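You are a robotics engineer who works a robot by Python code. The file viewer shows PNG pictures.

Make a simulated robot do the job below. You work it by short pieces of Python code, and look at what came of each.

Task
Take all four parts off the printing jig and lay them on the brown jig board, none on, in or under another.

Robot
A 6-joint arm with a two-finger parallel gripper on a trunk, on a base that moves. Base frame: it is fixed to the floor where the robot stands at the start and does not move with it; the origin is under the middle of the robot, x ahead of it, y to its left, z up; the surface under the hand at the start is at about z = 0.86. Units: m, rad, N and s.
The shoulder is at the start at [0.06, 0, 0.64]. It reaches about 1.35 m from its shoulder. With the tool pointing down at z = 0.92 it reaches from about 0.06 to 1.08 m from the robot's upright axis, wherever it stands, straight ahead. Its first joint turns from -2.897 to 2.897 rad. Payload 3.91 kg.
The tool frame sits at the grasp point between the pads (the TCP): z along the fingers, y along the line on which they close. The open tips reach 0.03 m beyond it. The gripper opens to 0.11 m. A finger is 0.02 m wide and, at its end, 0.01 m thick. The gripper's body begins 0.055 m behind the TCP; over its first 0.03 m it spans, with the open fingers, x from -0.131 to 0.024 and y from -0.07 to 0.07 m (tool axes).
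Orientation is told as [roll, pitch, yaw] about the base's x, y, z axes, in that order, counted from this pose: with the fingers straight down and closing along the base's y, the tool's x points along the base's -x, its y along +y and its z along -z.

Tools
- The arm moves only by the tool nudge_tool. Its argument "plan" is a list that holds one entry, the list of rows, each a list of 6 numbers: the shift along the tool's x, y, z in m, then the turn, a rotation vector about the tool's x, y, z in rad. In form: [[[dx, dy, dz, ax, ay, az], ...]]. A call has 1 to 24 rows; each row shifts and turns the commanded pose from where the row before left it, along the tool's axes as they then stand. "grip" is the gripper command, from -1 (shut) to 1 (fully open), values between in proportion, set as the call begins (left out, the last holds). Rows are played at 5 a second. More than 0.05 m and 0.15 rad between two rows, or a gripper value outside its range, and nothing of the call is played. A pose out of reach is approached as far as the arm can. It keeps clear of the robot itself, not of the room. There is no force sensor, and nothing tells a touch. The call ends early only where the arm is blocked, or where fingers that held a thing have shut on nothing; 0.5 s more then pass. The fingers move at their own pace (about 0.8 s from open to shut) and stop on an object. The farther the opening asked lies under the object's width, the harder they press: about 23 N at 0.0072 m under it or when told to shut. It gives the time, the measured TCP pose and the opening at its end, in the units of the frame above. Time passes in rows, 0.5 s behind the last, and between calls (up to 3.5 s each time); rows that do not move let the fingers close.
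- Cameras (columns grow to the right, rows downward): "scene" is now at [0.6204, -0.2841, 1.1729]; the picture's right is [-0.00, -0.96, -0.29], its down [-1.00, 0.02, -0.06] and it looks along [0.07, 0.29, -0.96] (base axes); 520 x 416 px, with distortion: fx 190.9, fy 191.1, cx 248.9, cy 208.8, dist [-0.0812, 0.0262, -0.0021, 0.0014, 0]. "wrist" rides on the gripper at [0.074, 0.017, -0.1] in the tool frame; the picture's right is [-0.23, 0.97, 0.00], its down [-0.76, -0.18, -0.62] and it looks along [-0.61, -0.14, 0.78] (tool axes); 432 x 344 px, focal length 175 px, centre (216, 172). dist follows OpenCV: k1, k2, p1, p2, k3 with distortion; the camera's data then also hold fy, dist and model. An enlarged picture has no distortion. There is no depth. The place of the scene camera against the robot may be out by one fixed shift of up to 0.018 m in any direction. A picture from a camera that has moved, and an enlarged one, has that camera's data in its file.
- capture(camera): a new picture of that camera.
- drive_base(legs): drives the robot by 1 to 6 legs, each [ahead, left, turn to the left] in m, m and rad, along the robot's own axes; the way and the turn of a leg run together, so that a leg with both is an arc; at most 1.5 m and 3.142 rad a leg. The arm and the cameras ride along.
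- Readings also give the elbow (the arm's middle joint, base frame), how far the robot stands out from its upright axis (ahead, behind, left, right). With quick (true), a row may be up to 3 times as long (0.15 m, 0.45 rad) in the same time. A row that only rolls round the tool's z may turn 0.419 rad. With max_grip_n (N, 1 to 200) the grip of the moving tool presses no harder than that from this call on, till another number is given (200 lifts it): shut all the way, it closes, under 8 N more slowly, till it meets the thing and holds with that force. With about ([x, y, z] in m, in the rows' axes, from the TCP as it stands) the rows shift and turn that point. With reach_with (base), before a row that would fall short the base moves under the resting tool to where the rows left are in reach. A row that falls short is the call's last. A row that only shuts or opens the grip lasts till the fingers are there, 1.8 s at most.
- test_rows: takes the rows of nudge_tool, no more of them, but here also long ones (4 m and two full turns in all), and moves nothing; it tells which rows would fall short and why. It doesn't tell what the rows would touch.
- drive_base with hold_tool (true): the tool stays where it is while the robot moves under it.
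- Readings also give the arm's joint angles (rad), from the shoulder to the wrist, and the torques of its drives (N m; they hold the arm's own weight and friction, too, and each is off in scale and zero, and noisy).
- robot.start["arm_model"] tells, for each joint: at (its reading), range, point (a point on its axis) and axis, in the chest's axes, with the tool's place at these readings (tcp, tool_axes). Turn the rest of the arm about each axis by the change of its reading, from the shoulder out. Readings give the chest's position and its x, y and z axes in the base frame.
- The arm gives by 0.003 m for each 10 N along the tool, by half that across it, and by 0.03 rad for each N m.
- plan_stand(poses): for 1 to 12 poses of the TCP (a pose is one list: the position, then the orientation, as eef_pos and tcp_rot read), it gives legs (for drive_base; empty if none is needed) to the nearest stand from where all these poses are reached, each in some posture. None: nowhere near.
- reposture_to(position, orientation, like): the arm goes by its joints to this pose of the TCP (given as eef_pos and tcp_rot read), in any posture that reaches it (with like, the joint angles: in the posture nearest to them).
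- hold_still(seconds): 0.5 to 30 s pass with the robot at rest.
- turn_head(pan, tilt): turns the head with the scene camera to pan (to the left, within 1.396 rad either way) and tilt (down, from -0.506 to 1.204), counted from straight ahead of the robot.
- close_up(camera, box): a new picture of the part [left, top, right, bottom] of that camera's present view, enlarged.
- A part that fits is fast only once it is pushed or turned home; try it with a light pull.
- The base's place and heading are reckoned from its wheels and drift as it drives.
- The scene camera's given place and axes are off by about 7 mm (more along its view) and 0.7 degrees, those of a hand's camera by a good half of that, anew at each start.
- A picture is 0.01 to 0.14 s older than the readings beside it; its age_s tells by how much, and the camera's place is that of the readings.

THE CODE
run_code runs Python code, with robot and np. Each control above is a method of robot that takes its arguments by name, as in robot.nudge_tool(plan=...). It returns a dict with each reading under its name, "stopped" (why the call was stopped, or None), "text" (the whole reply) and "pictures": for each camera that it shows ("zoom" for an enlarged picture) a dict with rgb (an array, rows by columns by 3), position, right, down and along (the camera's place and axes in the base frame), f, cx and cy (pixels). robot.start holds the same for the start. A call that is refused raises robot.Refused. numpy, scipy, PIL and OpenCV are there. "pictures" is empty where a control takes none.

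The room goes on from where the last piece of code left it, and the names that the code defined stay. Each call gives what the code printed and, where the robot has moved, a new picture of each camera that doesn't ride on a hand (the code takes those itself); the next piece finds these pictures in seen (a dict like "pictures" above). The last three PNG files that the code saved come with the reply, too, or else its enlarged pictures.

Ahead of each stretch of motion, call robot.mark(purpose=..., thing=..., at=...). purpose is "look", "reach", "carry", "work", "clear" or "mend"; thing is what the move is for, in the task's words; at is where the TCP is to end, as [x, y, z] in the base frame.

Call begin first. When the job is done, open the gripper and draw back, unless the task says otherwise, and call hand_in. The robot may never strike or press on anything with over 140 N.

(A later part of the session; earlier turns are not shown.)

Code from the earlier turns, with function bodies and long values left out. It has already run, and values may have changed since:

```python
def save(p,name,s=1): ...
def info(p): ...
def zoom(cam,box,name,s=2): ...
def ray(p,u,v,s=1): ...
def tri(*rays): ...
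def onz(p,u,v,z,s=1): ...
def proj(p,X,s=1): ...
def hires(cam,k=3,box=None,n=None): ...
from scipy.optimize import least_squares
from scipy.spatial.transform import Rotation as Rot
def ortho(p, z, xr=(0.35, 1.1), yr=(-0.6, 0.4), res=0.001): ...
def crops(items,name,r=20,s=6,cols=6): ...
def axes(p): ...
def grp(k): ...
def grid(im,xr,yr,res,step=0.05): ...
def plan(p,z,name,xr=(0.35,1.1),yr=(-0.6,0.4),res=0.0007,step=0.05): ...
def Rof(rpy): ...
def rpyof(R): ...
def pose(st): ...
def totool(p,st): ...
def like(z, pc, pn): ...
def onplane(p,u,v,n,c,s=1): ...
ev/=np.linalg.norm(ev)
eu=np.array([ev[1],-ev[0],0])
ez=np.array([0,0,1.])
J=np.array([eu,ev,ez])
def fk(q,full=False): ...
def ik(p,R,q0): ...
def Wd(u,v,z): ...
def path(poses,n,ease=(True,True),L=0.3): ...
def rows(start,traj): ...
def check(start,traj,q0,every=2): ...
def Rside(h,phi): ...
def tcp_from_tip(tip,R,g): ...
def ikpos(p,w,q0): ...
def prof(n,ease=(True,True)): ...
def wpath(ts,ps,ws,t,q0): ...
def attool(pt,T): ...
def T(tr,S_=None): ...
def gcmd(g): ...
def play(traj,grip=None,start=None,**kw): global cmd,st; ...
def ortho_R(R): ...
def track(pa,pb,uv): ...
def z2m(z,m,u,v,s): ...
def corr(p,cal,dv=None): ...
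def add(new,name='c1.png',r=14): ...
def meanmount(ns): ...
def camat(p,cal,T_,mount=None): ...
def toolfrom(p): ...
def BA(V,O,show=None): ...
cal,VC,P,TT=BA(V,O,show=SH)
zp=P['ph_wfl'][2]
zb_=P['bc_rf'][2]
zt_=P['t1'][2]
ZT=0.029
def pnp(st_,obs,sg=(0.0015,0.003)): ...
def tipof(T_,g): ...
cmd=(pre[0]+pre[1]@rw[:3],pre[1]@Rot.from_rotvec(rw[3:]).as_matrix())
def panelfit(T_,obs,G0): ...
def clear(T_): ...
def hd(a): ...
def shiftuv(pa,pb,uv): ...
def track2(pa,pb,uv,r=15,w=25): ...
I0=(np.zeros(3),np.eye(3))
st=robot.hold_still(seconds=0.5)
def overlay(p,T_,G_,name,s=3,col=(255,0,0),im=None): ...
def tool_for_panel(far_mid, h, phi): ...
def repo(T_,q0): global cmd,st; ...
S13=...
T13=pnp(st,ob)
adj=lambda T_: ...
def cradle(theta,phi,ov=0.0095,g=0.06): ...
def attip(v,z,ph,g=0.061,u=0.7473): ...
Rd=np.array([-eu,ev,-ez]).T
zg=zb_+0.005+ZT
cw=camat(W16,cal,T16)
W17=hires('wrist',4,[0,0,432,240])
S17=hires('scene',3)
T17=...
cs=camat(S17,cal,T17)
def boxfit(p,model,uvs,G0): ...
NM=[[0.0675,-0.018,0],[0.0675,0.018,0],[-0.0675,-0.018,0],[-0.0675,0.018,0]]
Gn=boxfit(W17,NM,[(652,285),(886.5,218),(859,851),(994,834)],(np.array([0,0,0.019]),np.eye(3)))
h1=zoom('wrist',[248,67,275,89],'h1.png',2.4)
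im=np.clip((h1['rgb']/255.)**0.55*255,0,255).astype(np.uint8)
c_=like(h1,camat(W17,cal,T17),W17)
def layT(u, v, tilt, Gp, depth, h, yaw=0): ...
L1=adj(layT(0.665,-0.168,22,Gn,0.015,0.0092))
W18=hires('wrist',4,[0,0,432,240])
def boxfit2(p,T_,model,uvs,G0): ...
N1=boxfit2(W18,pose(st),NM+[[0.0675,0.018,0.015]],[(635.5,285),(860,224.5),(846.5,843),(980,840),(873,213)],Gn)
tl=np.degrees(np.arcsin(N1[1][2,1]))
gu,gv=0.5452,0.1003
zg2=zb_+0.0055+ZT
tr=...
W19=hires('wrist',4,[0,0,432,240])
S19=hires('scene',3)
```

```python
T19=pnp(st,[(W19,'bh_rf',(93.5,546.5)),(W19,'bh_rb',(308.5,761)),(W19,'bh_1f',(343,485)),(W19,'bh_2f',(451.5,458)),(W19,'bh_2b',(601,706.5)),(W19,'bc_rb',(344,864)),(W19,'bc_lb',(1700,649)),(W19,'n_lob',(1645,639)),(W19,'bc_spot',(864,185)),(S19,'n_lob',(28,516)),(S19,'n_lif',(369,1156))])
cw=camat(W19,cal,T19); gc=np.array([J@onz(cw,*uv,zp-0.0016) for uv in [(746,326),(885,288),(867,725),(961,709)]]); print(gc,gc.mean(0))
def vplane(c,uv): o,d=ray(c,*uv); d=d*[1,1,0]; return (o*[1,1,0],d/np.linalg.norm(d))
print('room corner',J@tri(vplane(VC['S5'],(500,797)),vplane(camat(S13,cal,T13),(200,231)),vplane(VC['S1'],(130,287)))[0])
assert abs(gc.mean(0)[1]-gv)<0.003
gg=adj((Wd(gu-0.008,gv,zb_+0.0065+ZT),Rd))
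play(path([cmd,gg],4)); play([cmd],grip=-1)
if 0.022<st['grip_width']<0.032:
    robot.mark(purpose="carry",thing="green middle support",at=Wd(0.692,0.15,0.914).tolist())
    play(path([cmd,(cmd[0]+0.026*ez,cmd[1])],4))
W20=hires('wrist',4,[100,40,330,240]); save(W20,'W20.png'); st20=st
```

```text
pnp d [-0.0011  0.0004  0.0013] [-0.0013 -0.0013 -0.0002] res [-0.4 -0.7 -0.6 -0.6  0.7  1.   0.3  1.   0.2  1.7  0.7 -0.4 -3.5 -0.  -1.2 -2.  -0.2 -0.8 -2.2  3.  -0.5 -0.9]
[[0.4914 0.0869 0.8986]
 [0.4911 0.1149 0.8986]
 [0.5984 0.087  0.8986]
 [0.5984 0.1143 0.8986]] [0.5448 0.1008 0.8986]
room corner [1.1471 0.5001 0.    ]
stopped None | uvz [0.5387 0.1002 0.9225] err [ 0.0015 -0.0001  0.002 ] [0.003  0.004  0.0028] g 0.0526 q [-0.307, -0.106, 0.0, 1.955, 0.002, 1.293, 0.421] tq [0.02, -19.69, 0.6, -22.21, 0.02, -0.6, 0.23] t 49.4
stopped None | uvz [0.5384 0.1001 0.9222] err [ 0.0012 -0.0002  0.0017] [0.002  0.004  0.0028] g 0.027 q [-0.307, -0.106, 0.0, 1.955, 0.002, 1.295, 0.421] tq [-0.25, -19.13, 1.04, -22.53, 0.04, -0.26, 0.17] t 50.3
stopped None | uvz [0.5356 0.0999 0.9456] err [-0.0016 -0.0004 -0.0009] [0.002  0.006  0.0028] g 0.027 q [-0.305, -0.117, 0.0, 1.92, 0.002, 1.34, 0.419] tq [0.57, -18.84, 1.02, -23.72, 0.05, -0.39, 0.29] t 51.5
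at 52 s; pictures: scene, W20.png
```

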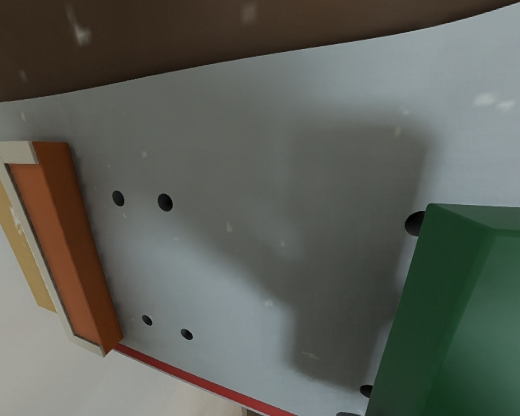

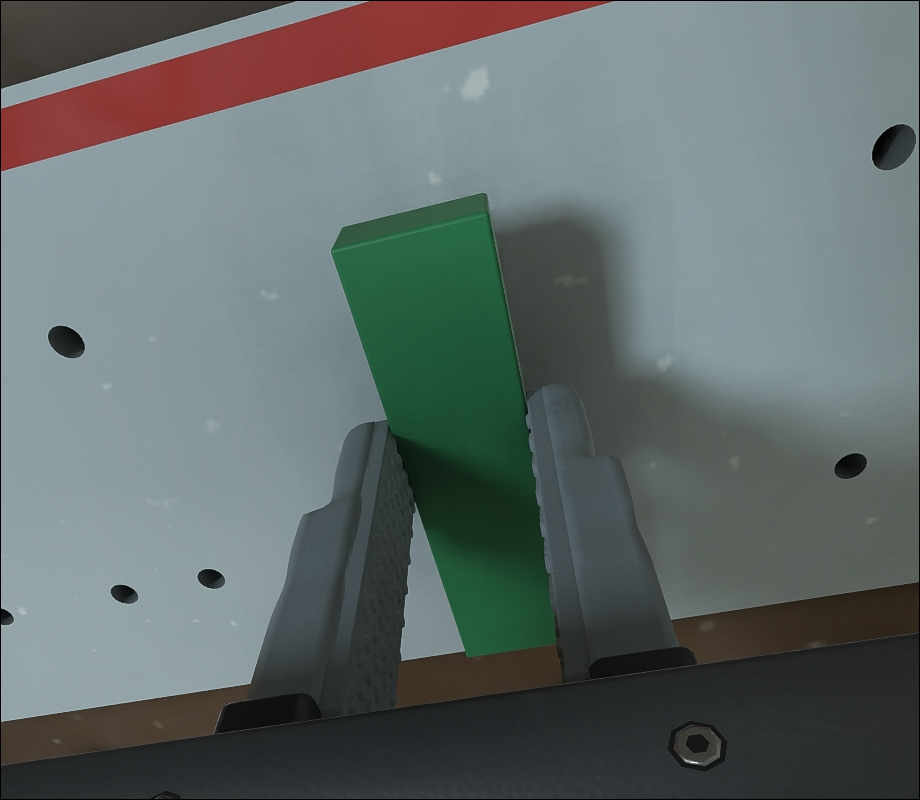

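```python
GM=[[0.0535,-0.0138,0],[0.0535,0.0138,0],[-0.0535,-0.0138,0],[0.0535,-0.0138,0.0136],[0.0535,0.0138,0.0136]]
Gg=boxfit(W20,GM,[(330.5,250),(490,210),(466,657),(343,227),(486,192)],(np.array([-0.0068,0,0.0237]),np.eye(3))); print(Gg[0])
assert np.linalg.norm(Gg[0]-[-0.0068,0,0.0237])<0.003
print('H left bar',[J@onz(VC['S4'],*uv,zt_) for uv in [(1113,390),(1152,395)]])
L2=adj(layT(0.702,0.172,32,Gg,0.0137,0.0096)); print(J@L2[0],'finger corner',(L2[0]+L2[1]@[0,-0.0295,ZT])[2]-zt_)
tr=path([cmd,(Wd(0.62,0.122,0.956),Rside(ev,np.radians(75))),(L2[0]+Wd(-0.005,-0.002,0.02),L2[1]),L2],12); print(T(tr,cmd))
play(tr)
save(robot.capture(camera='wrist')['pictures']['wrist'],'wa.png',2)
if st['stopped'] is None:
    zt2=cmd[1][:,2]
    robot.mark(purpose="clear",thing="green middle support",at=(L2[0]-0.022*zt2).tolist())
    play([cmd,(cmd[0]-0.002*zt2,cmd[1]),(cmd[0]-0.01*zt2,cmd[1]),(cmd[0]-0.022*zt2,cmd[1])],grip=gcmd(0.04))
W21=hires('wrist',4,[0,0,432,240]); save(W21,'W21.png'); st21=st
```

```text
fit [-0.0003  0.0002 -0.0003  0.0007 -0.0023  0.0069] [ 0.7 -1.1 -1.2  1.5  0.5  0.2 -0.8 -0.3  0.9 -0.3  0.2]
[-0.0071  0.0002  0.0234]
H left bar [array([0.6748, 0.1134, 0.8727]), array([0.6752, 0.098 , 0.8727])]
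[0.695  0.1521 0.9139] finger corner 0.001031988222810365
every row is in reach
stopped None | uvz [0.6936 0.1509 0.9147] err [-0.0014 -0.0012  0.0008] [-0.0002  0.0027 -0.0023] g 0.027 q [-0.127, 0.12, 0.0, 1.777, 0.592, 1.168, 0.019] tq [1.18, -33.64, 1.02, -21.51, 0.44, -0.36, 0.09] t 54.4
stopped None | uvz [0.695  0.1407 0.9337] err [-0.0001  0.0002  0.0011] [-0.0002  0.0037 -0.0023] g 0.0403 q [-0.112, 0.11, 0.0, 1.754, 0.586, 1.204, 0.028] tq [1.31, -32.62, 0.74, -22.24, 0.67, -0.53, 0.16] t 56.0
at 56 s; pictures: scene, wa.png, W21.png
```

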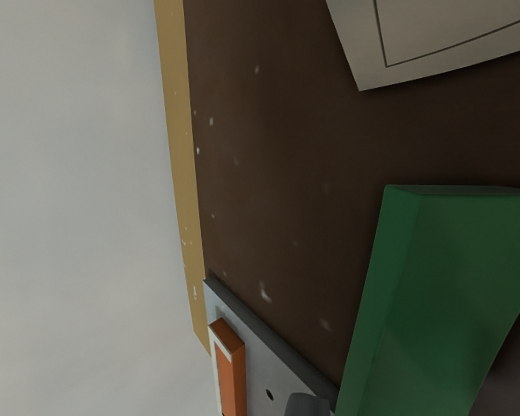

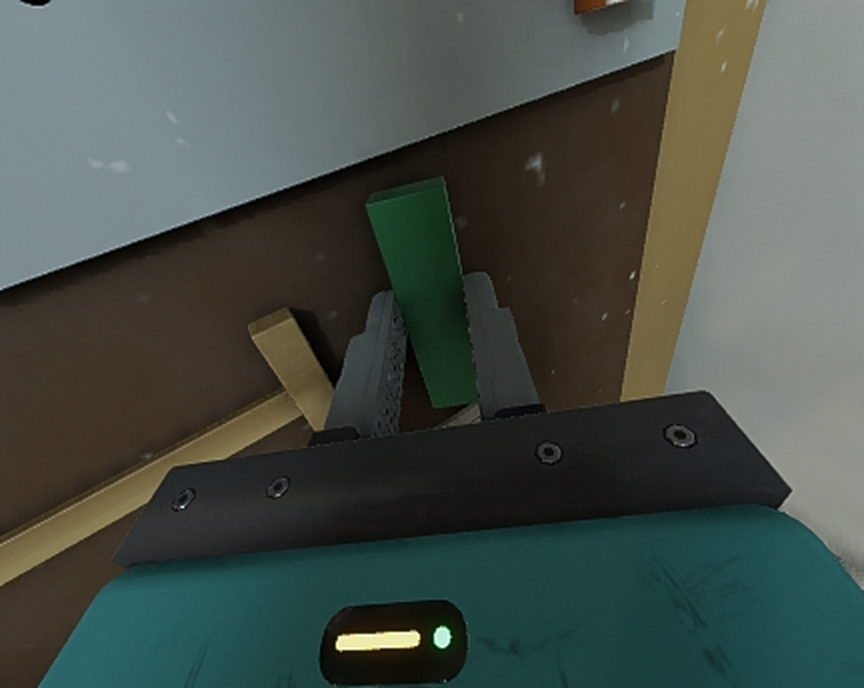

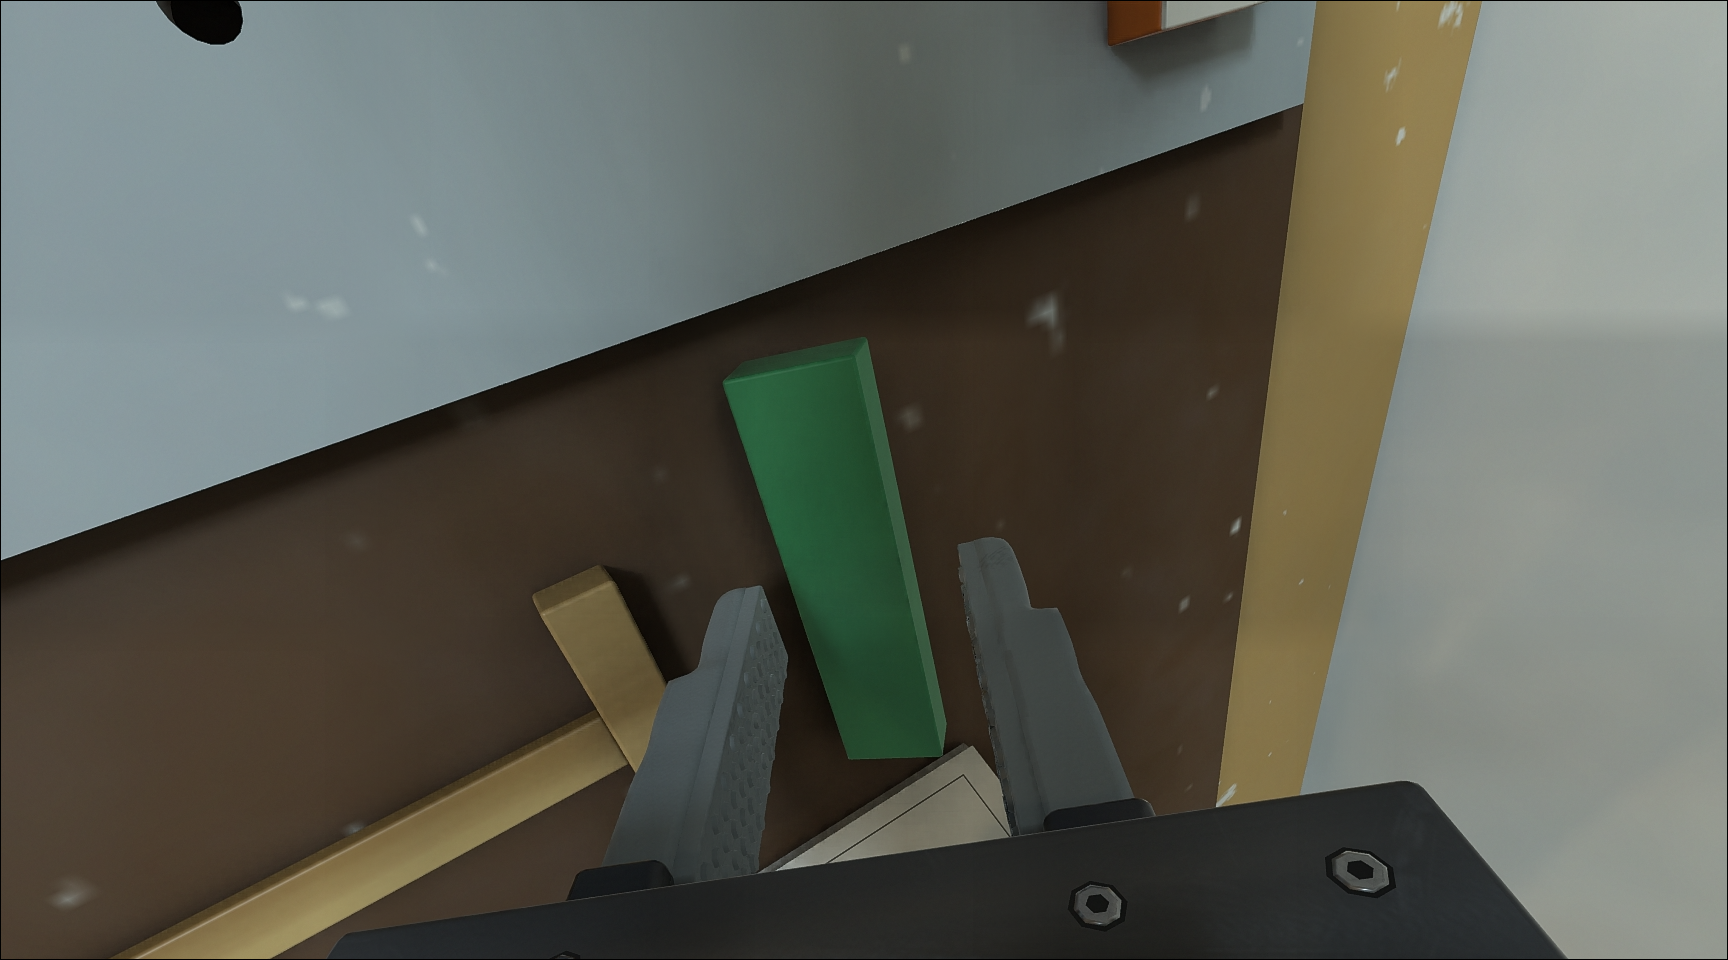

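```python
lu,lv=0.5448,0.272
robot.mark(purpose="reach",thing="left orange end nest",at=Wd(lu,lv,zg).tolist())
tr=path([cmd,(Wd(0.675,0.14,0.957),Rside(ev,np.radians(62))),(Wd(0.575,0.245,0.968),Rside(ev,np.radians(86))),adj((Wd(lu,lv,0.95),Rd))],11); print(T(tr,cmd))
play(tr,grip=gcmd(0.058))
W22=hires('wrist',4,[0,0,432,240]); save(W22,'W22.png'); st22=st
```

```text
every row is in reach
stopped None | uvz [0.547  0.273  0.9506] err [0.0022 0.001  0.0003] [ 0.001  -0.     -0.0042] g 0.0582 q [-0.559, 0.045, 0.0, 1.742, -0.002, 1.353, 0.679] tq [0.62, -28.6, 0.48, -23.06, 0.06, -0.59, 0.22] t 58.7
at 59 s; pictures: scene, W22.png
```

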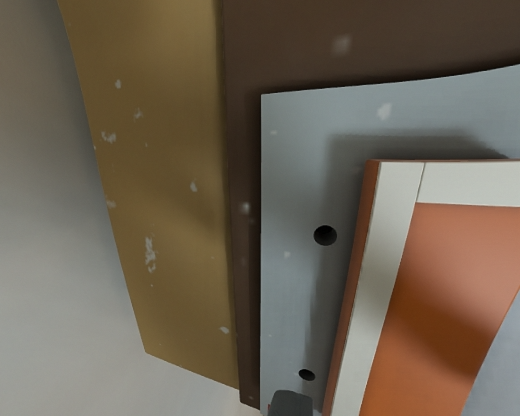

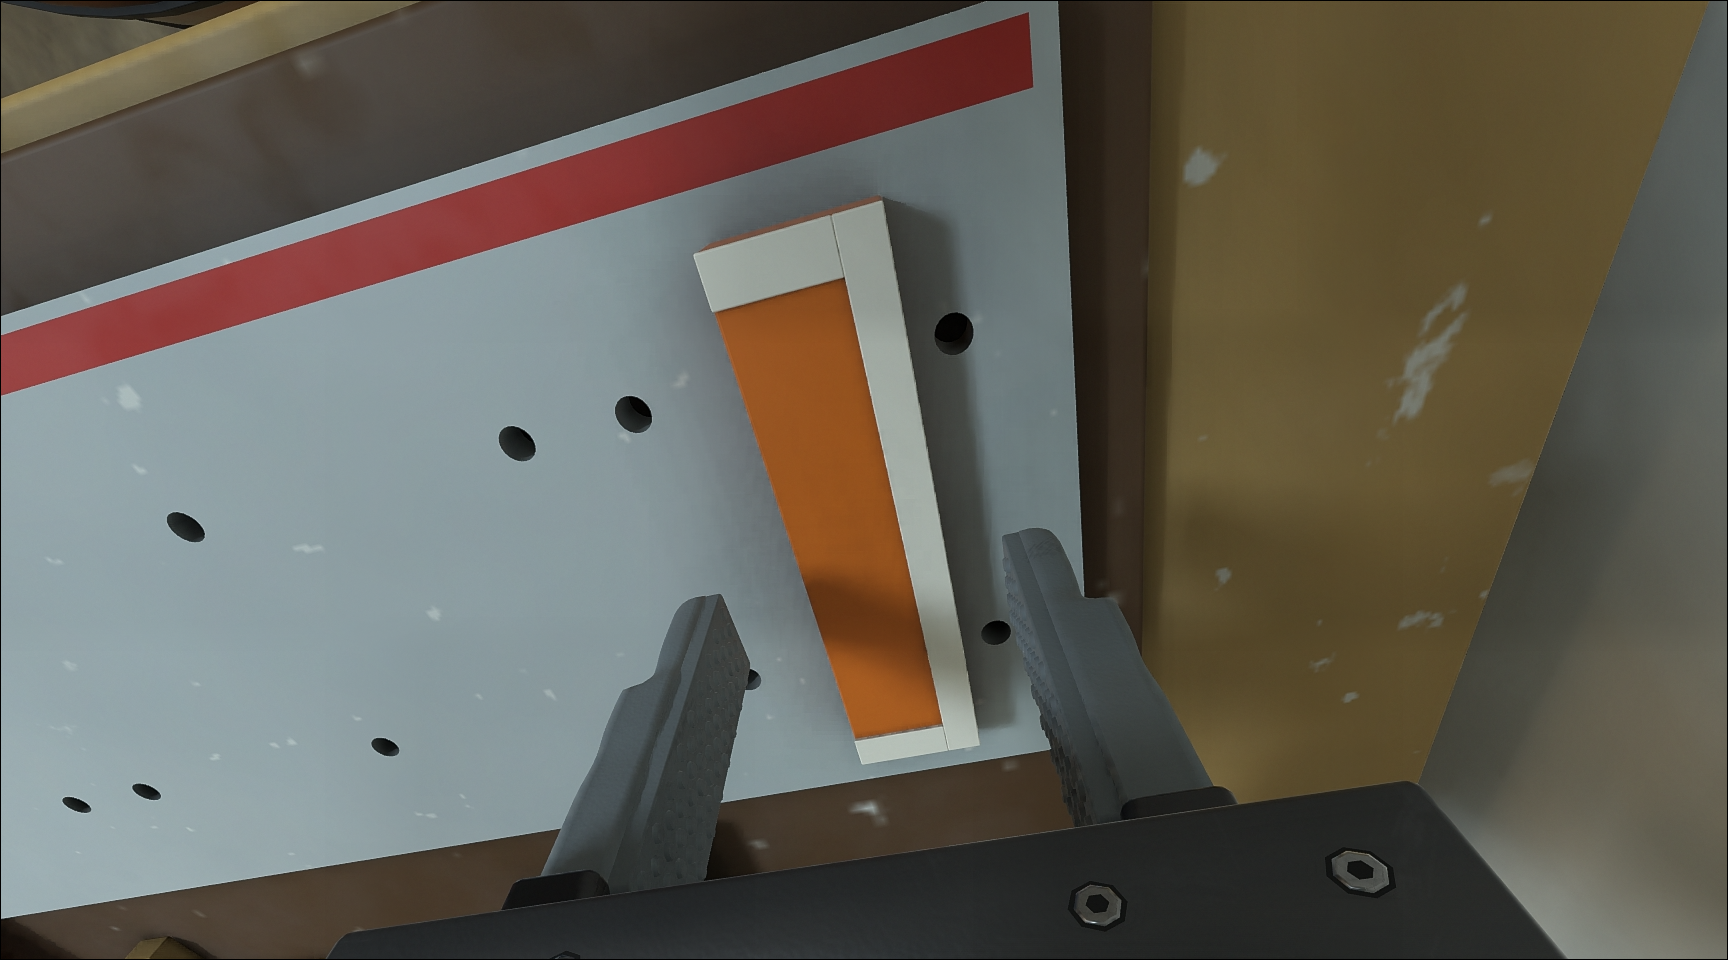

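```python
Gx=boxfit(W22,NM,[(694,254),(882,200),(862,764),(980,745)],(np.array([0,0,0.051]),np.eye(3))); print(Gx[0])
assert np.abs(Gx[0]-[0,0,0.051]).max()<0.003
gl=adj((Wd(lu,lv,zg-0.0005),Rd))
play(path([cmd,gl],4)); play([cmd],grip=-1)
if 0.03<st['grip_width']<0.04:
    robot.mark(purpose="carry",thing="left orange end nest",at=Wd(0.725,0.28,0.914).tolist())
    play(path([cmd,(cmd[0]+0.028*ez,cmd[1])],4))
W23=hires('wrist',4,[100,40,330,240]); save(W23,'W23.png'); st23=st; print(st['stands out'])
```

```text
fit [ 0.      0.0005  0.0006 -0.0003 -0.0145 -0.0039] [-0.  -0.1  0.   0.2 -0.6  0.4  0.5 -0.5 -0.1]
[0.     0.0005 0.0516]
stopped None | uvz [0.545  0.2717 0.9189] err [ 0.0002 -0.0003  0.0004] [ 0.003   0.002  -0.0042] g 0.0582 q [-0.559, 0.052, 0.0, 1.791, 0.0, 1.295, 0.679] tq [0.66, -28.71, 1.31, -22.44, -0.06, -0.52, 0.17] t 59.8
stopped None | uvz [0.5447 0.2718 0.9188] err [-0.0001 -0.0002  0.0003] [ 0.001   0.002  -0.0022] g 0.0357 q [-0.56, 0.054, 0.0, 1.791, 0.0, 1.297, 0.679] tq [0.41, -29.04, 0.74, -23.22, -0.17, -0.43, 0.33] t 60.5
stopped None | uvz [0.5447 0.2723 0.947 ] err [-0.0001  0.0003  0.0005] [ 0.001   0.002  -0.0022] g 0.0357 q [-0.56, 0.045, 0.0, 1.749, 0.0, 1.347, 0.679] tq [1.4, -29.77, 0.37, -23.6, 0.02, -0.37, 0.2] t 61.7
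[0.706, 0.305, 0.393, 0.305]
at 62 s; pictures: scene, W23.png
```

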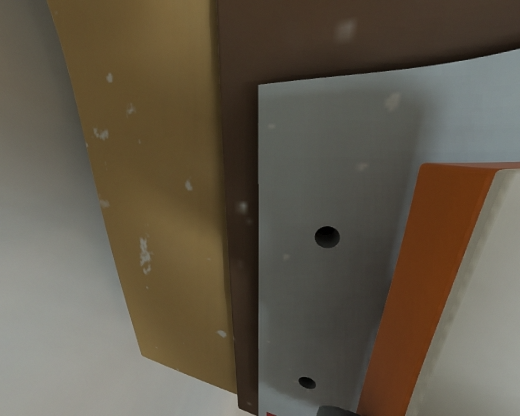

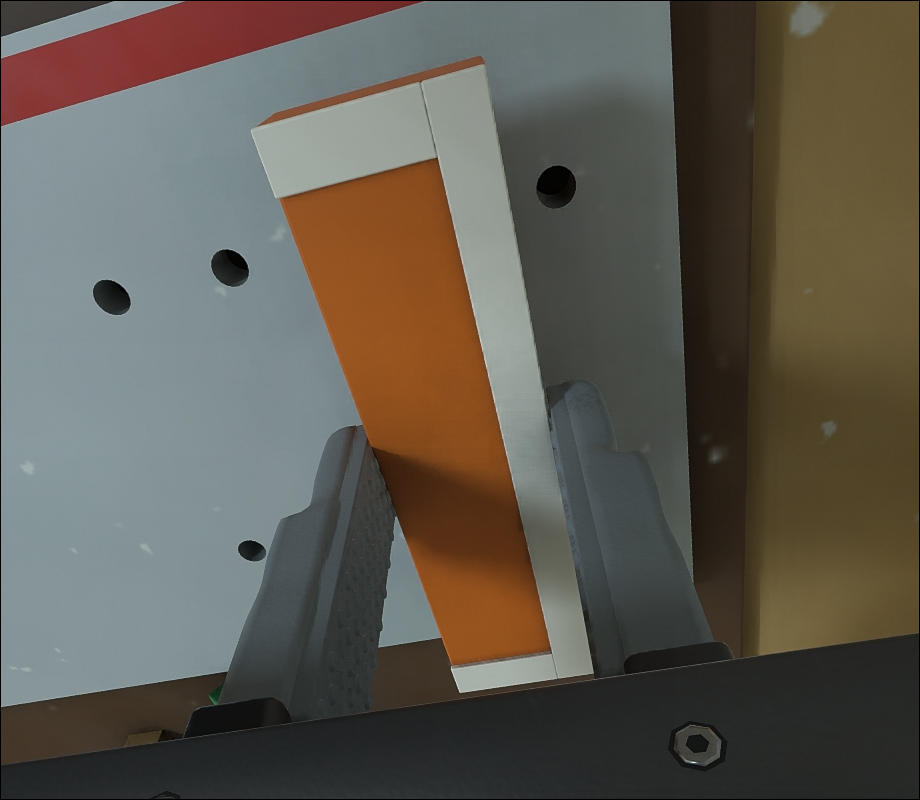

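```python
Gl=boxfit(W23,NM,[(250,130),(485,64),(459,693),(594,676)],(np.array([0,0,0.019]),np.eye(3))); print(Gl[0])
assert np.linalg.norm(Gl[0]-[0,0,0.019])<0.003
L3=adj(layT(0.725,0.26,-22,(Gl[0],np.eye(3)),0.015,0.0096)); print(J@L3[0],'finger corner',(L3[0]+L3[1]@[0,0.0355,ZT])[2]-zt_)
tr=path([cmd,(Wd(0.64,0.274,0.955),Rside(ev,np.radians(101))),(L3[0]+Wd(-0.005,0.001,0.021),L3[1]),L3],12); print(T(tr,cmd))
play(tr); print(st['stands out'])
save(robot.capture(camera='wrist')['pictures']['wrist'],'wa.png',2)
if st['stopped'] is None:
    zt2=cmd[1][:,2]
    robot.mark(purpose="clear",thing="left orange end nest",at=(L3[0]-0.024*zt2).tolist())
    play([cmd,(cmd[0]-0.002*zt2,cmd[1]),(cmd[0]-0.011*zt2,cmd[1]),(cmd[0]-0.024*zt2,cmd[1])],grip=gcmd(0.052))
W24=hires('wrist',4,[0,0,432,240]); save(W24,'W24.png'); st24=st
```

```text
fit [-0.0006  0.     -0.0008 -0.0012 -0.0082 -0.0009] [-0.1 -0.5  0.1  0.5 -0.4  1.3  0.4 -1.4 -0.4]
[-0.0006  0.      0.0182]
[0.7244 0.2724 0.9134] finger corner 0.00046251581384082474
every row is in reach
stopped None | uvz [0.7243 0.2713 0.9139] err [-0.0001 -0.0011  0.0005] [-0.003   0.004   0.0008] g 0.0357 q [-0.496, 0.374, 0.0, 1.405, -0.316, 1.59, 0.642] tq [0.08, -48.54, 1.48, -22.98, -0.48, 0.0, 0.18] t 64.3
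[0.888, 0.305, 0.456, 0.305]
stopped None | uvz [0.7246 0.2805 0.9328] err [ 0.0003 -0.0009 -0.0028] [-0.003   0.004   0.0008] g 0.0526 q [-0.504, 0.379, 0.0, 1.358, -0.314, 1.632, 0.637] tq [0.31, -47.95, 0.14, -23.13, -0.47, -0.01, 0.46] t 65.8
at 66 s; pictures: scene, wa.png, W24.png
```

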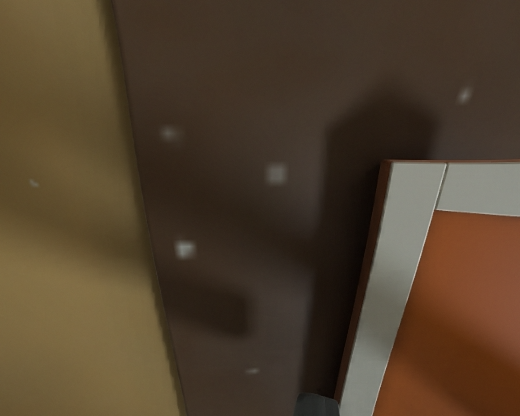

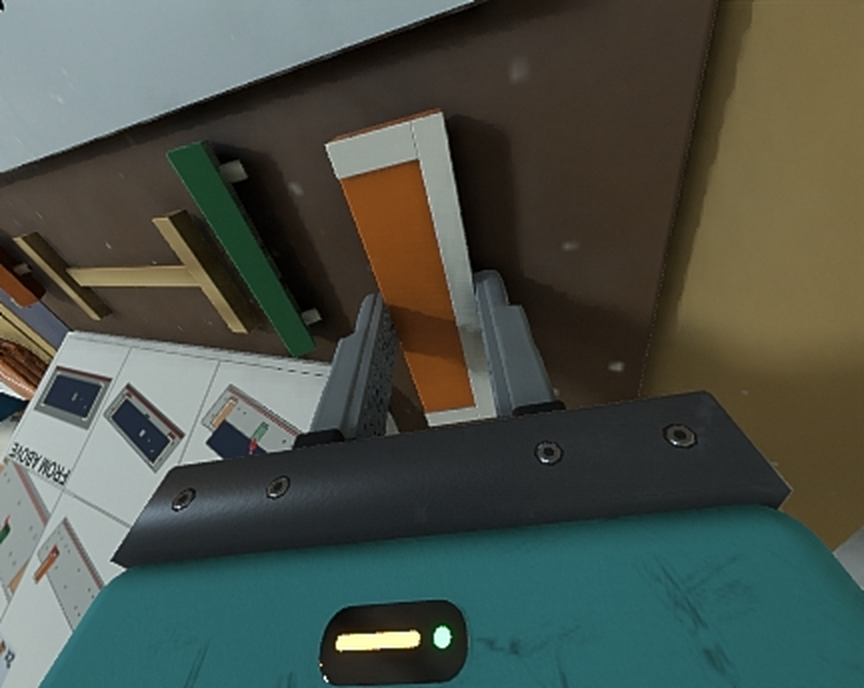

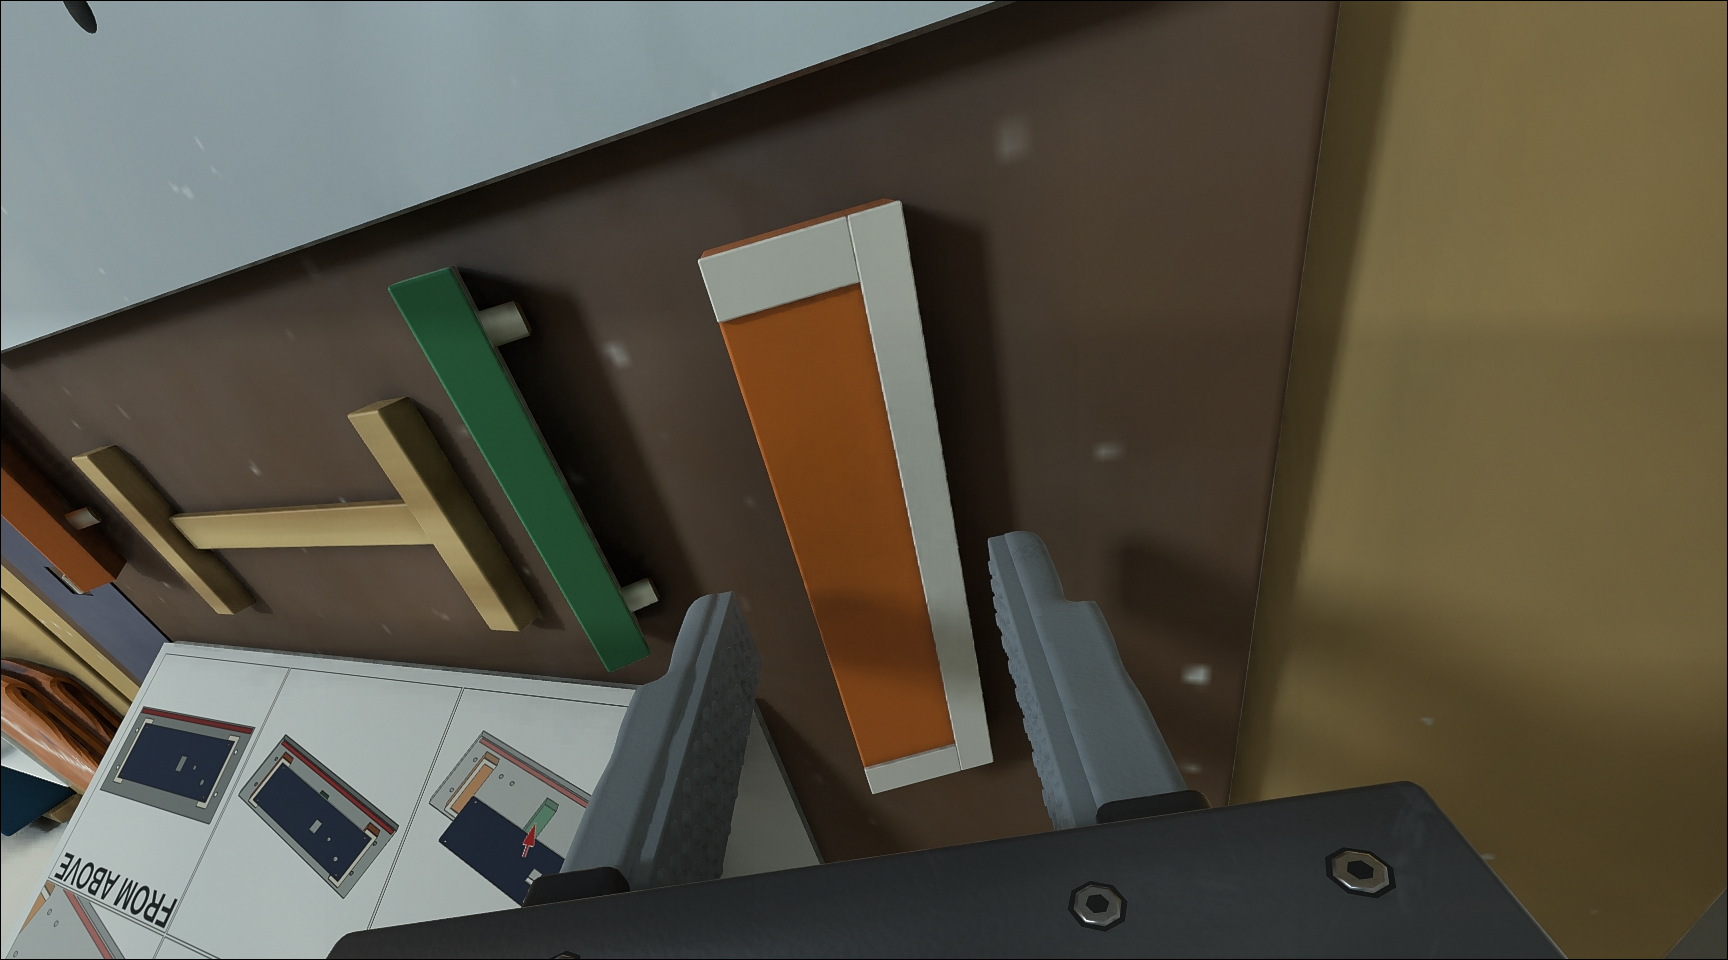

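```python
E=(Wd(0.54,0.0,1.16),Rd)
robot.mark(purpose="clear",thing="the four parts on the brown jig board",at=E[0].tolist())
tr=path([cmd,(Wd(0.70,0.283,0.975),Rside(ev,np.radians(109))),(Wd(0.60,0.17,1.08),Rside(ev,np.radians(98))),E],15); print(T(tr,cmd))
play(tr,grip=1)
W25=hires('wrist',4,[0,0,432,240]); save(W25,'W25.png'); S25=hires('scene',3); save(S25,'S25.png')
plan(camat(W25,cal,pose(st)),zt_,'o1.png',xr=(0.35,1.05),yr=(-0.55,0.4))
```

```text
every row is in reach
stopped None | uvz [ 0.5429 -0.0004  1.1606] err [ 0.0029 -0.0004  0.0006] [-0.001   0.002   0.0038] g 0.1099 q [-0.119, -0.147, 0.0, 1.555, -0.002, 1.733, 0.232] tq [0.53, -15.48, 1.39, -21.55, -0.02, -0.39, 0.18] t 69.2
at 69 s; pictures: scene, W25.png, S25.png, o1.png
```

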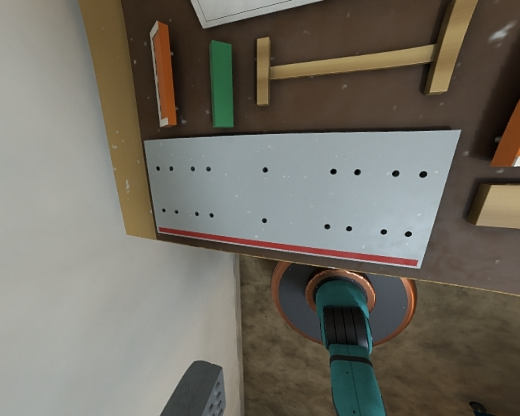

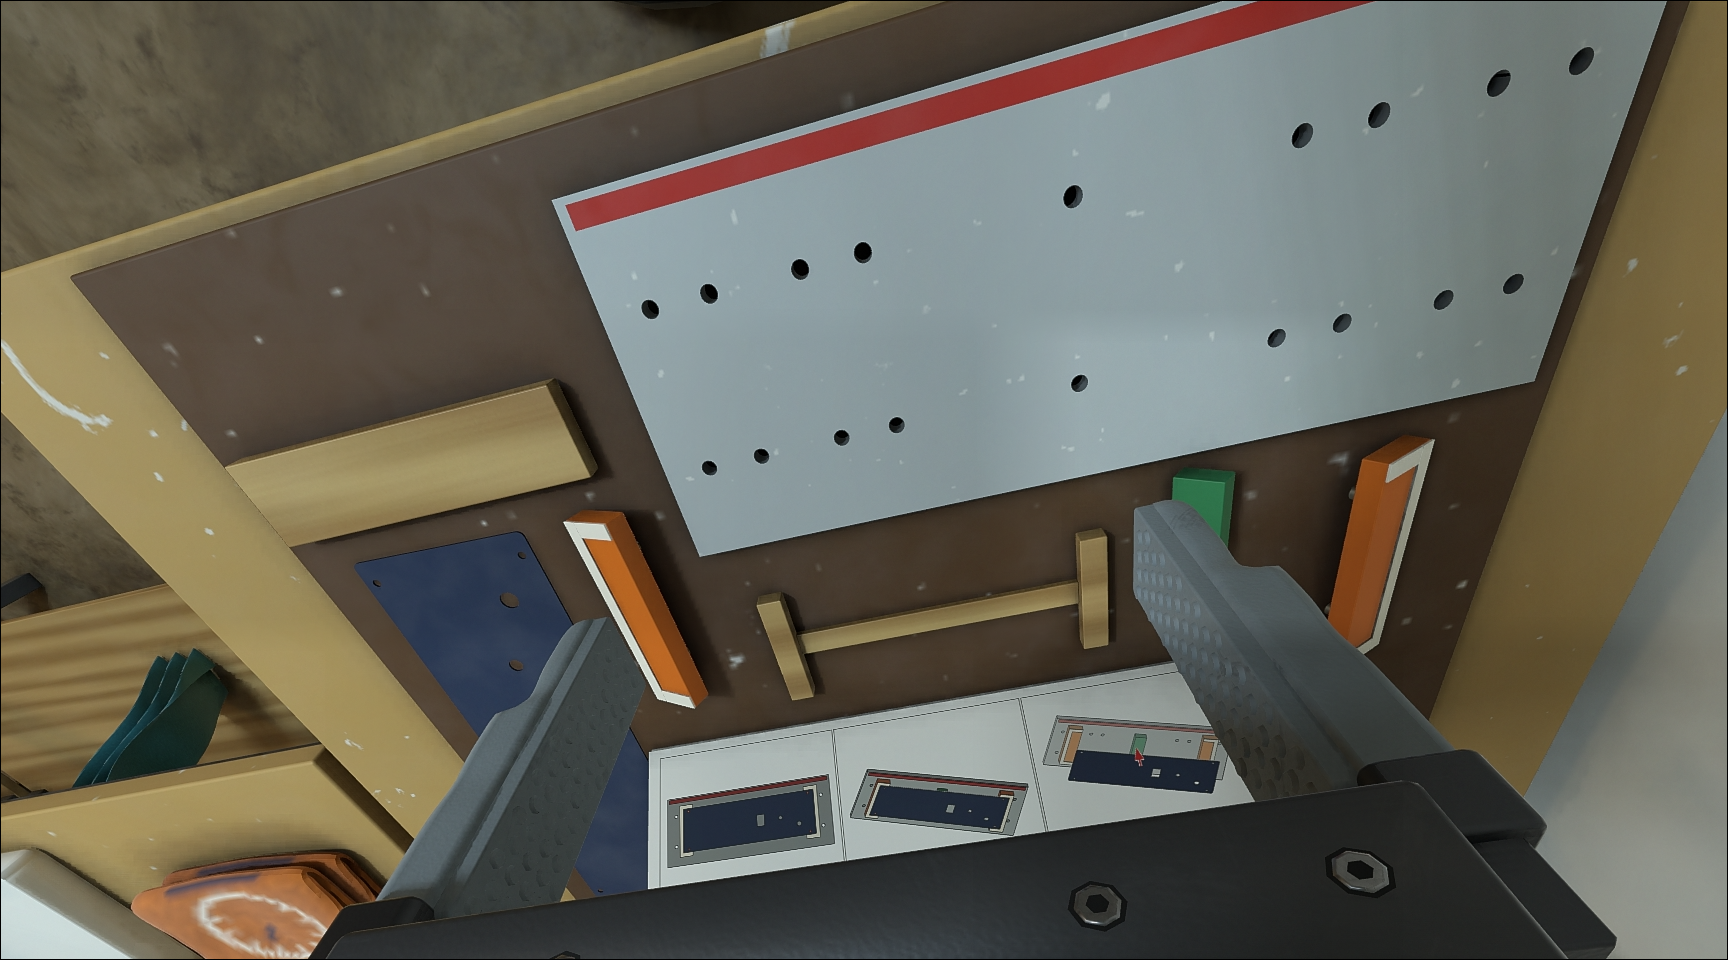

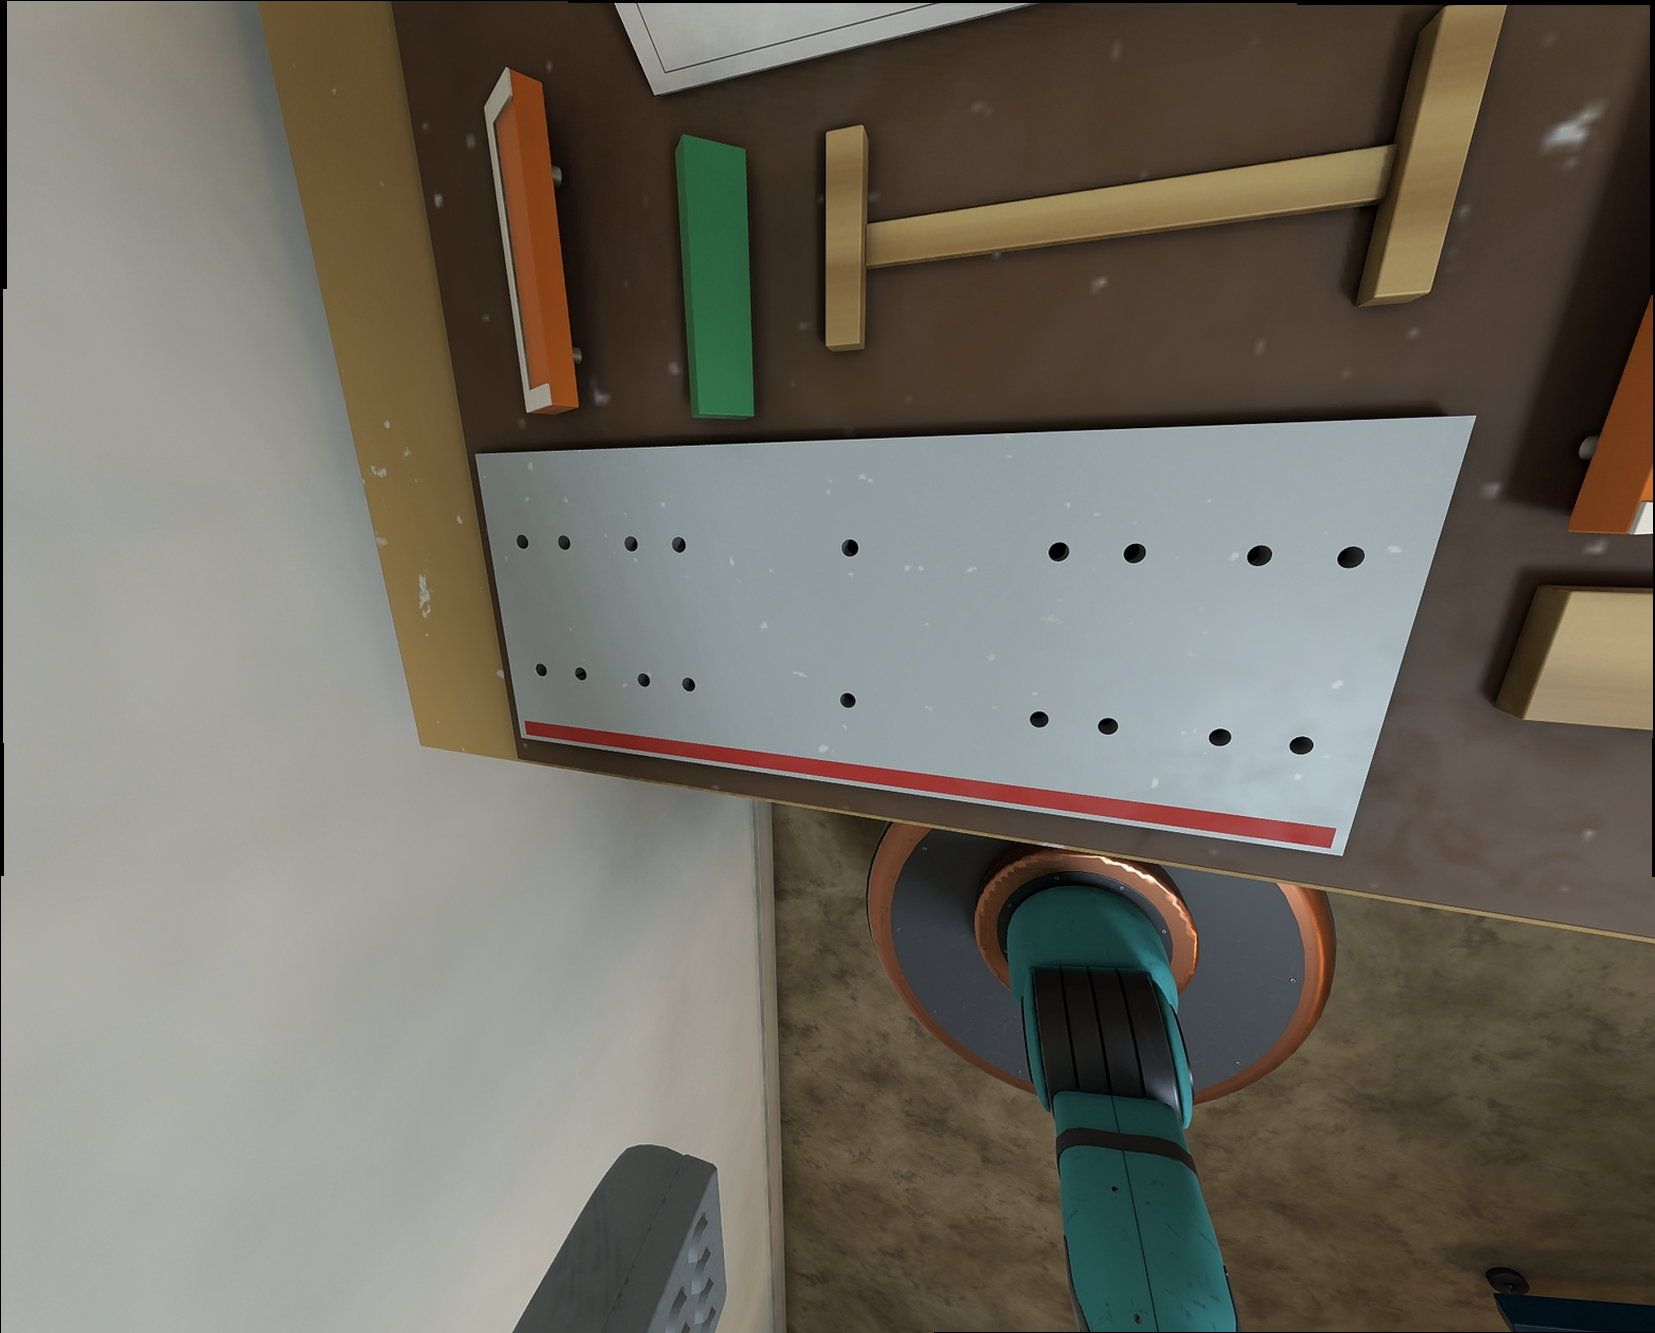

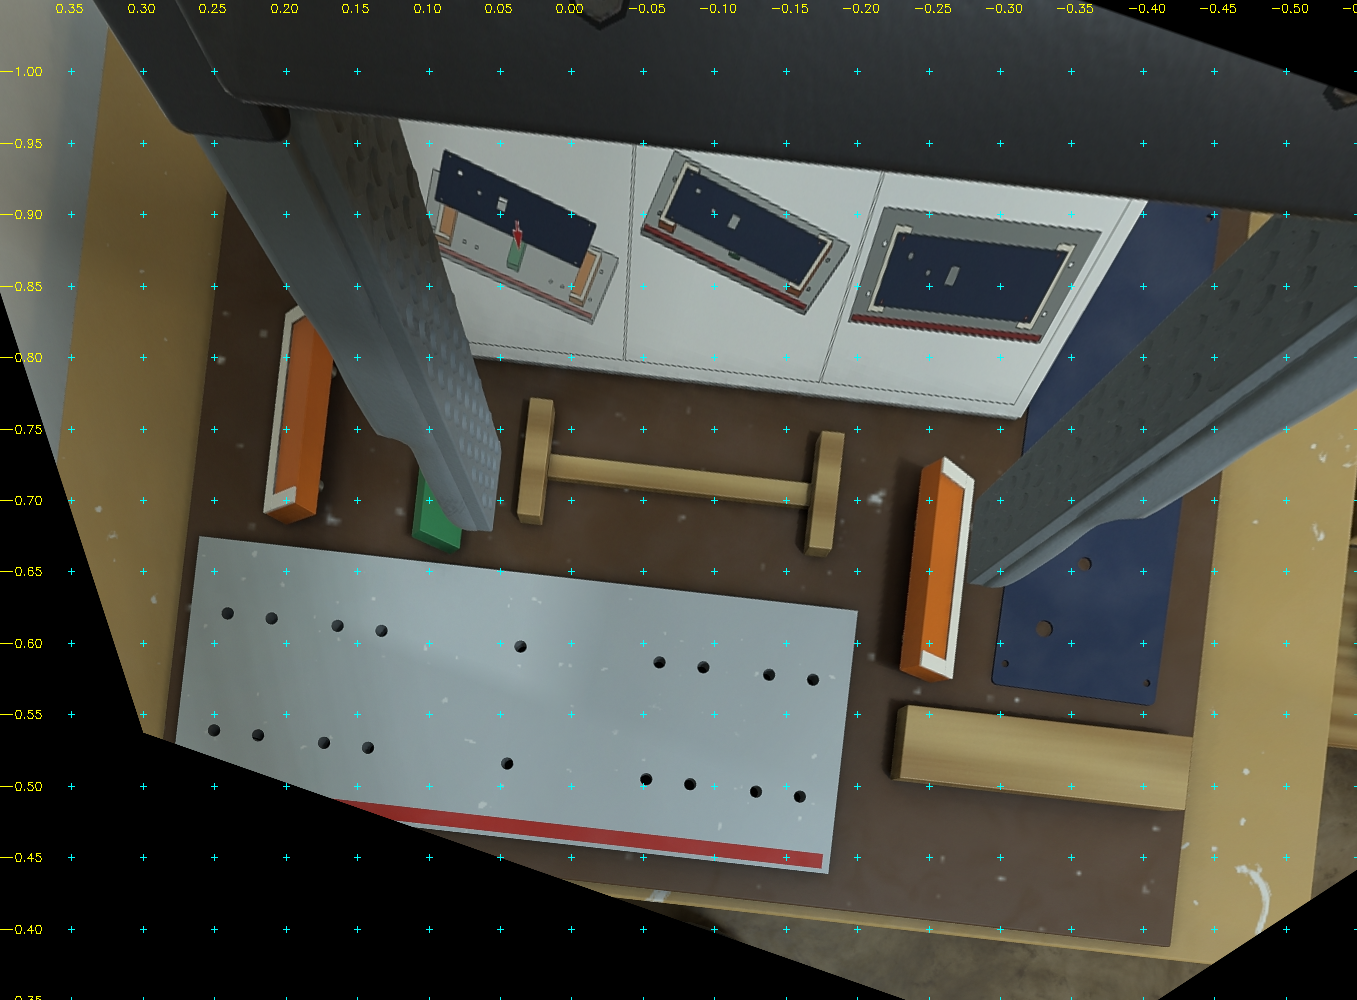

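Request:
hand_in()

```text
Handed in.
```

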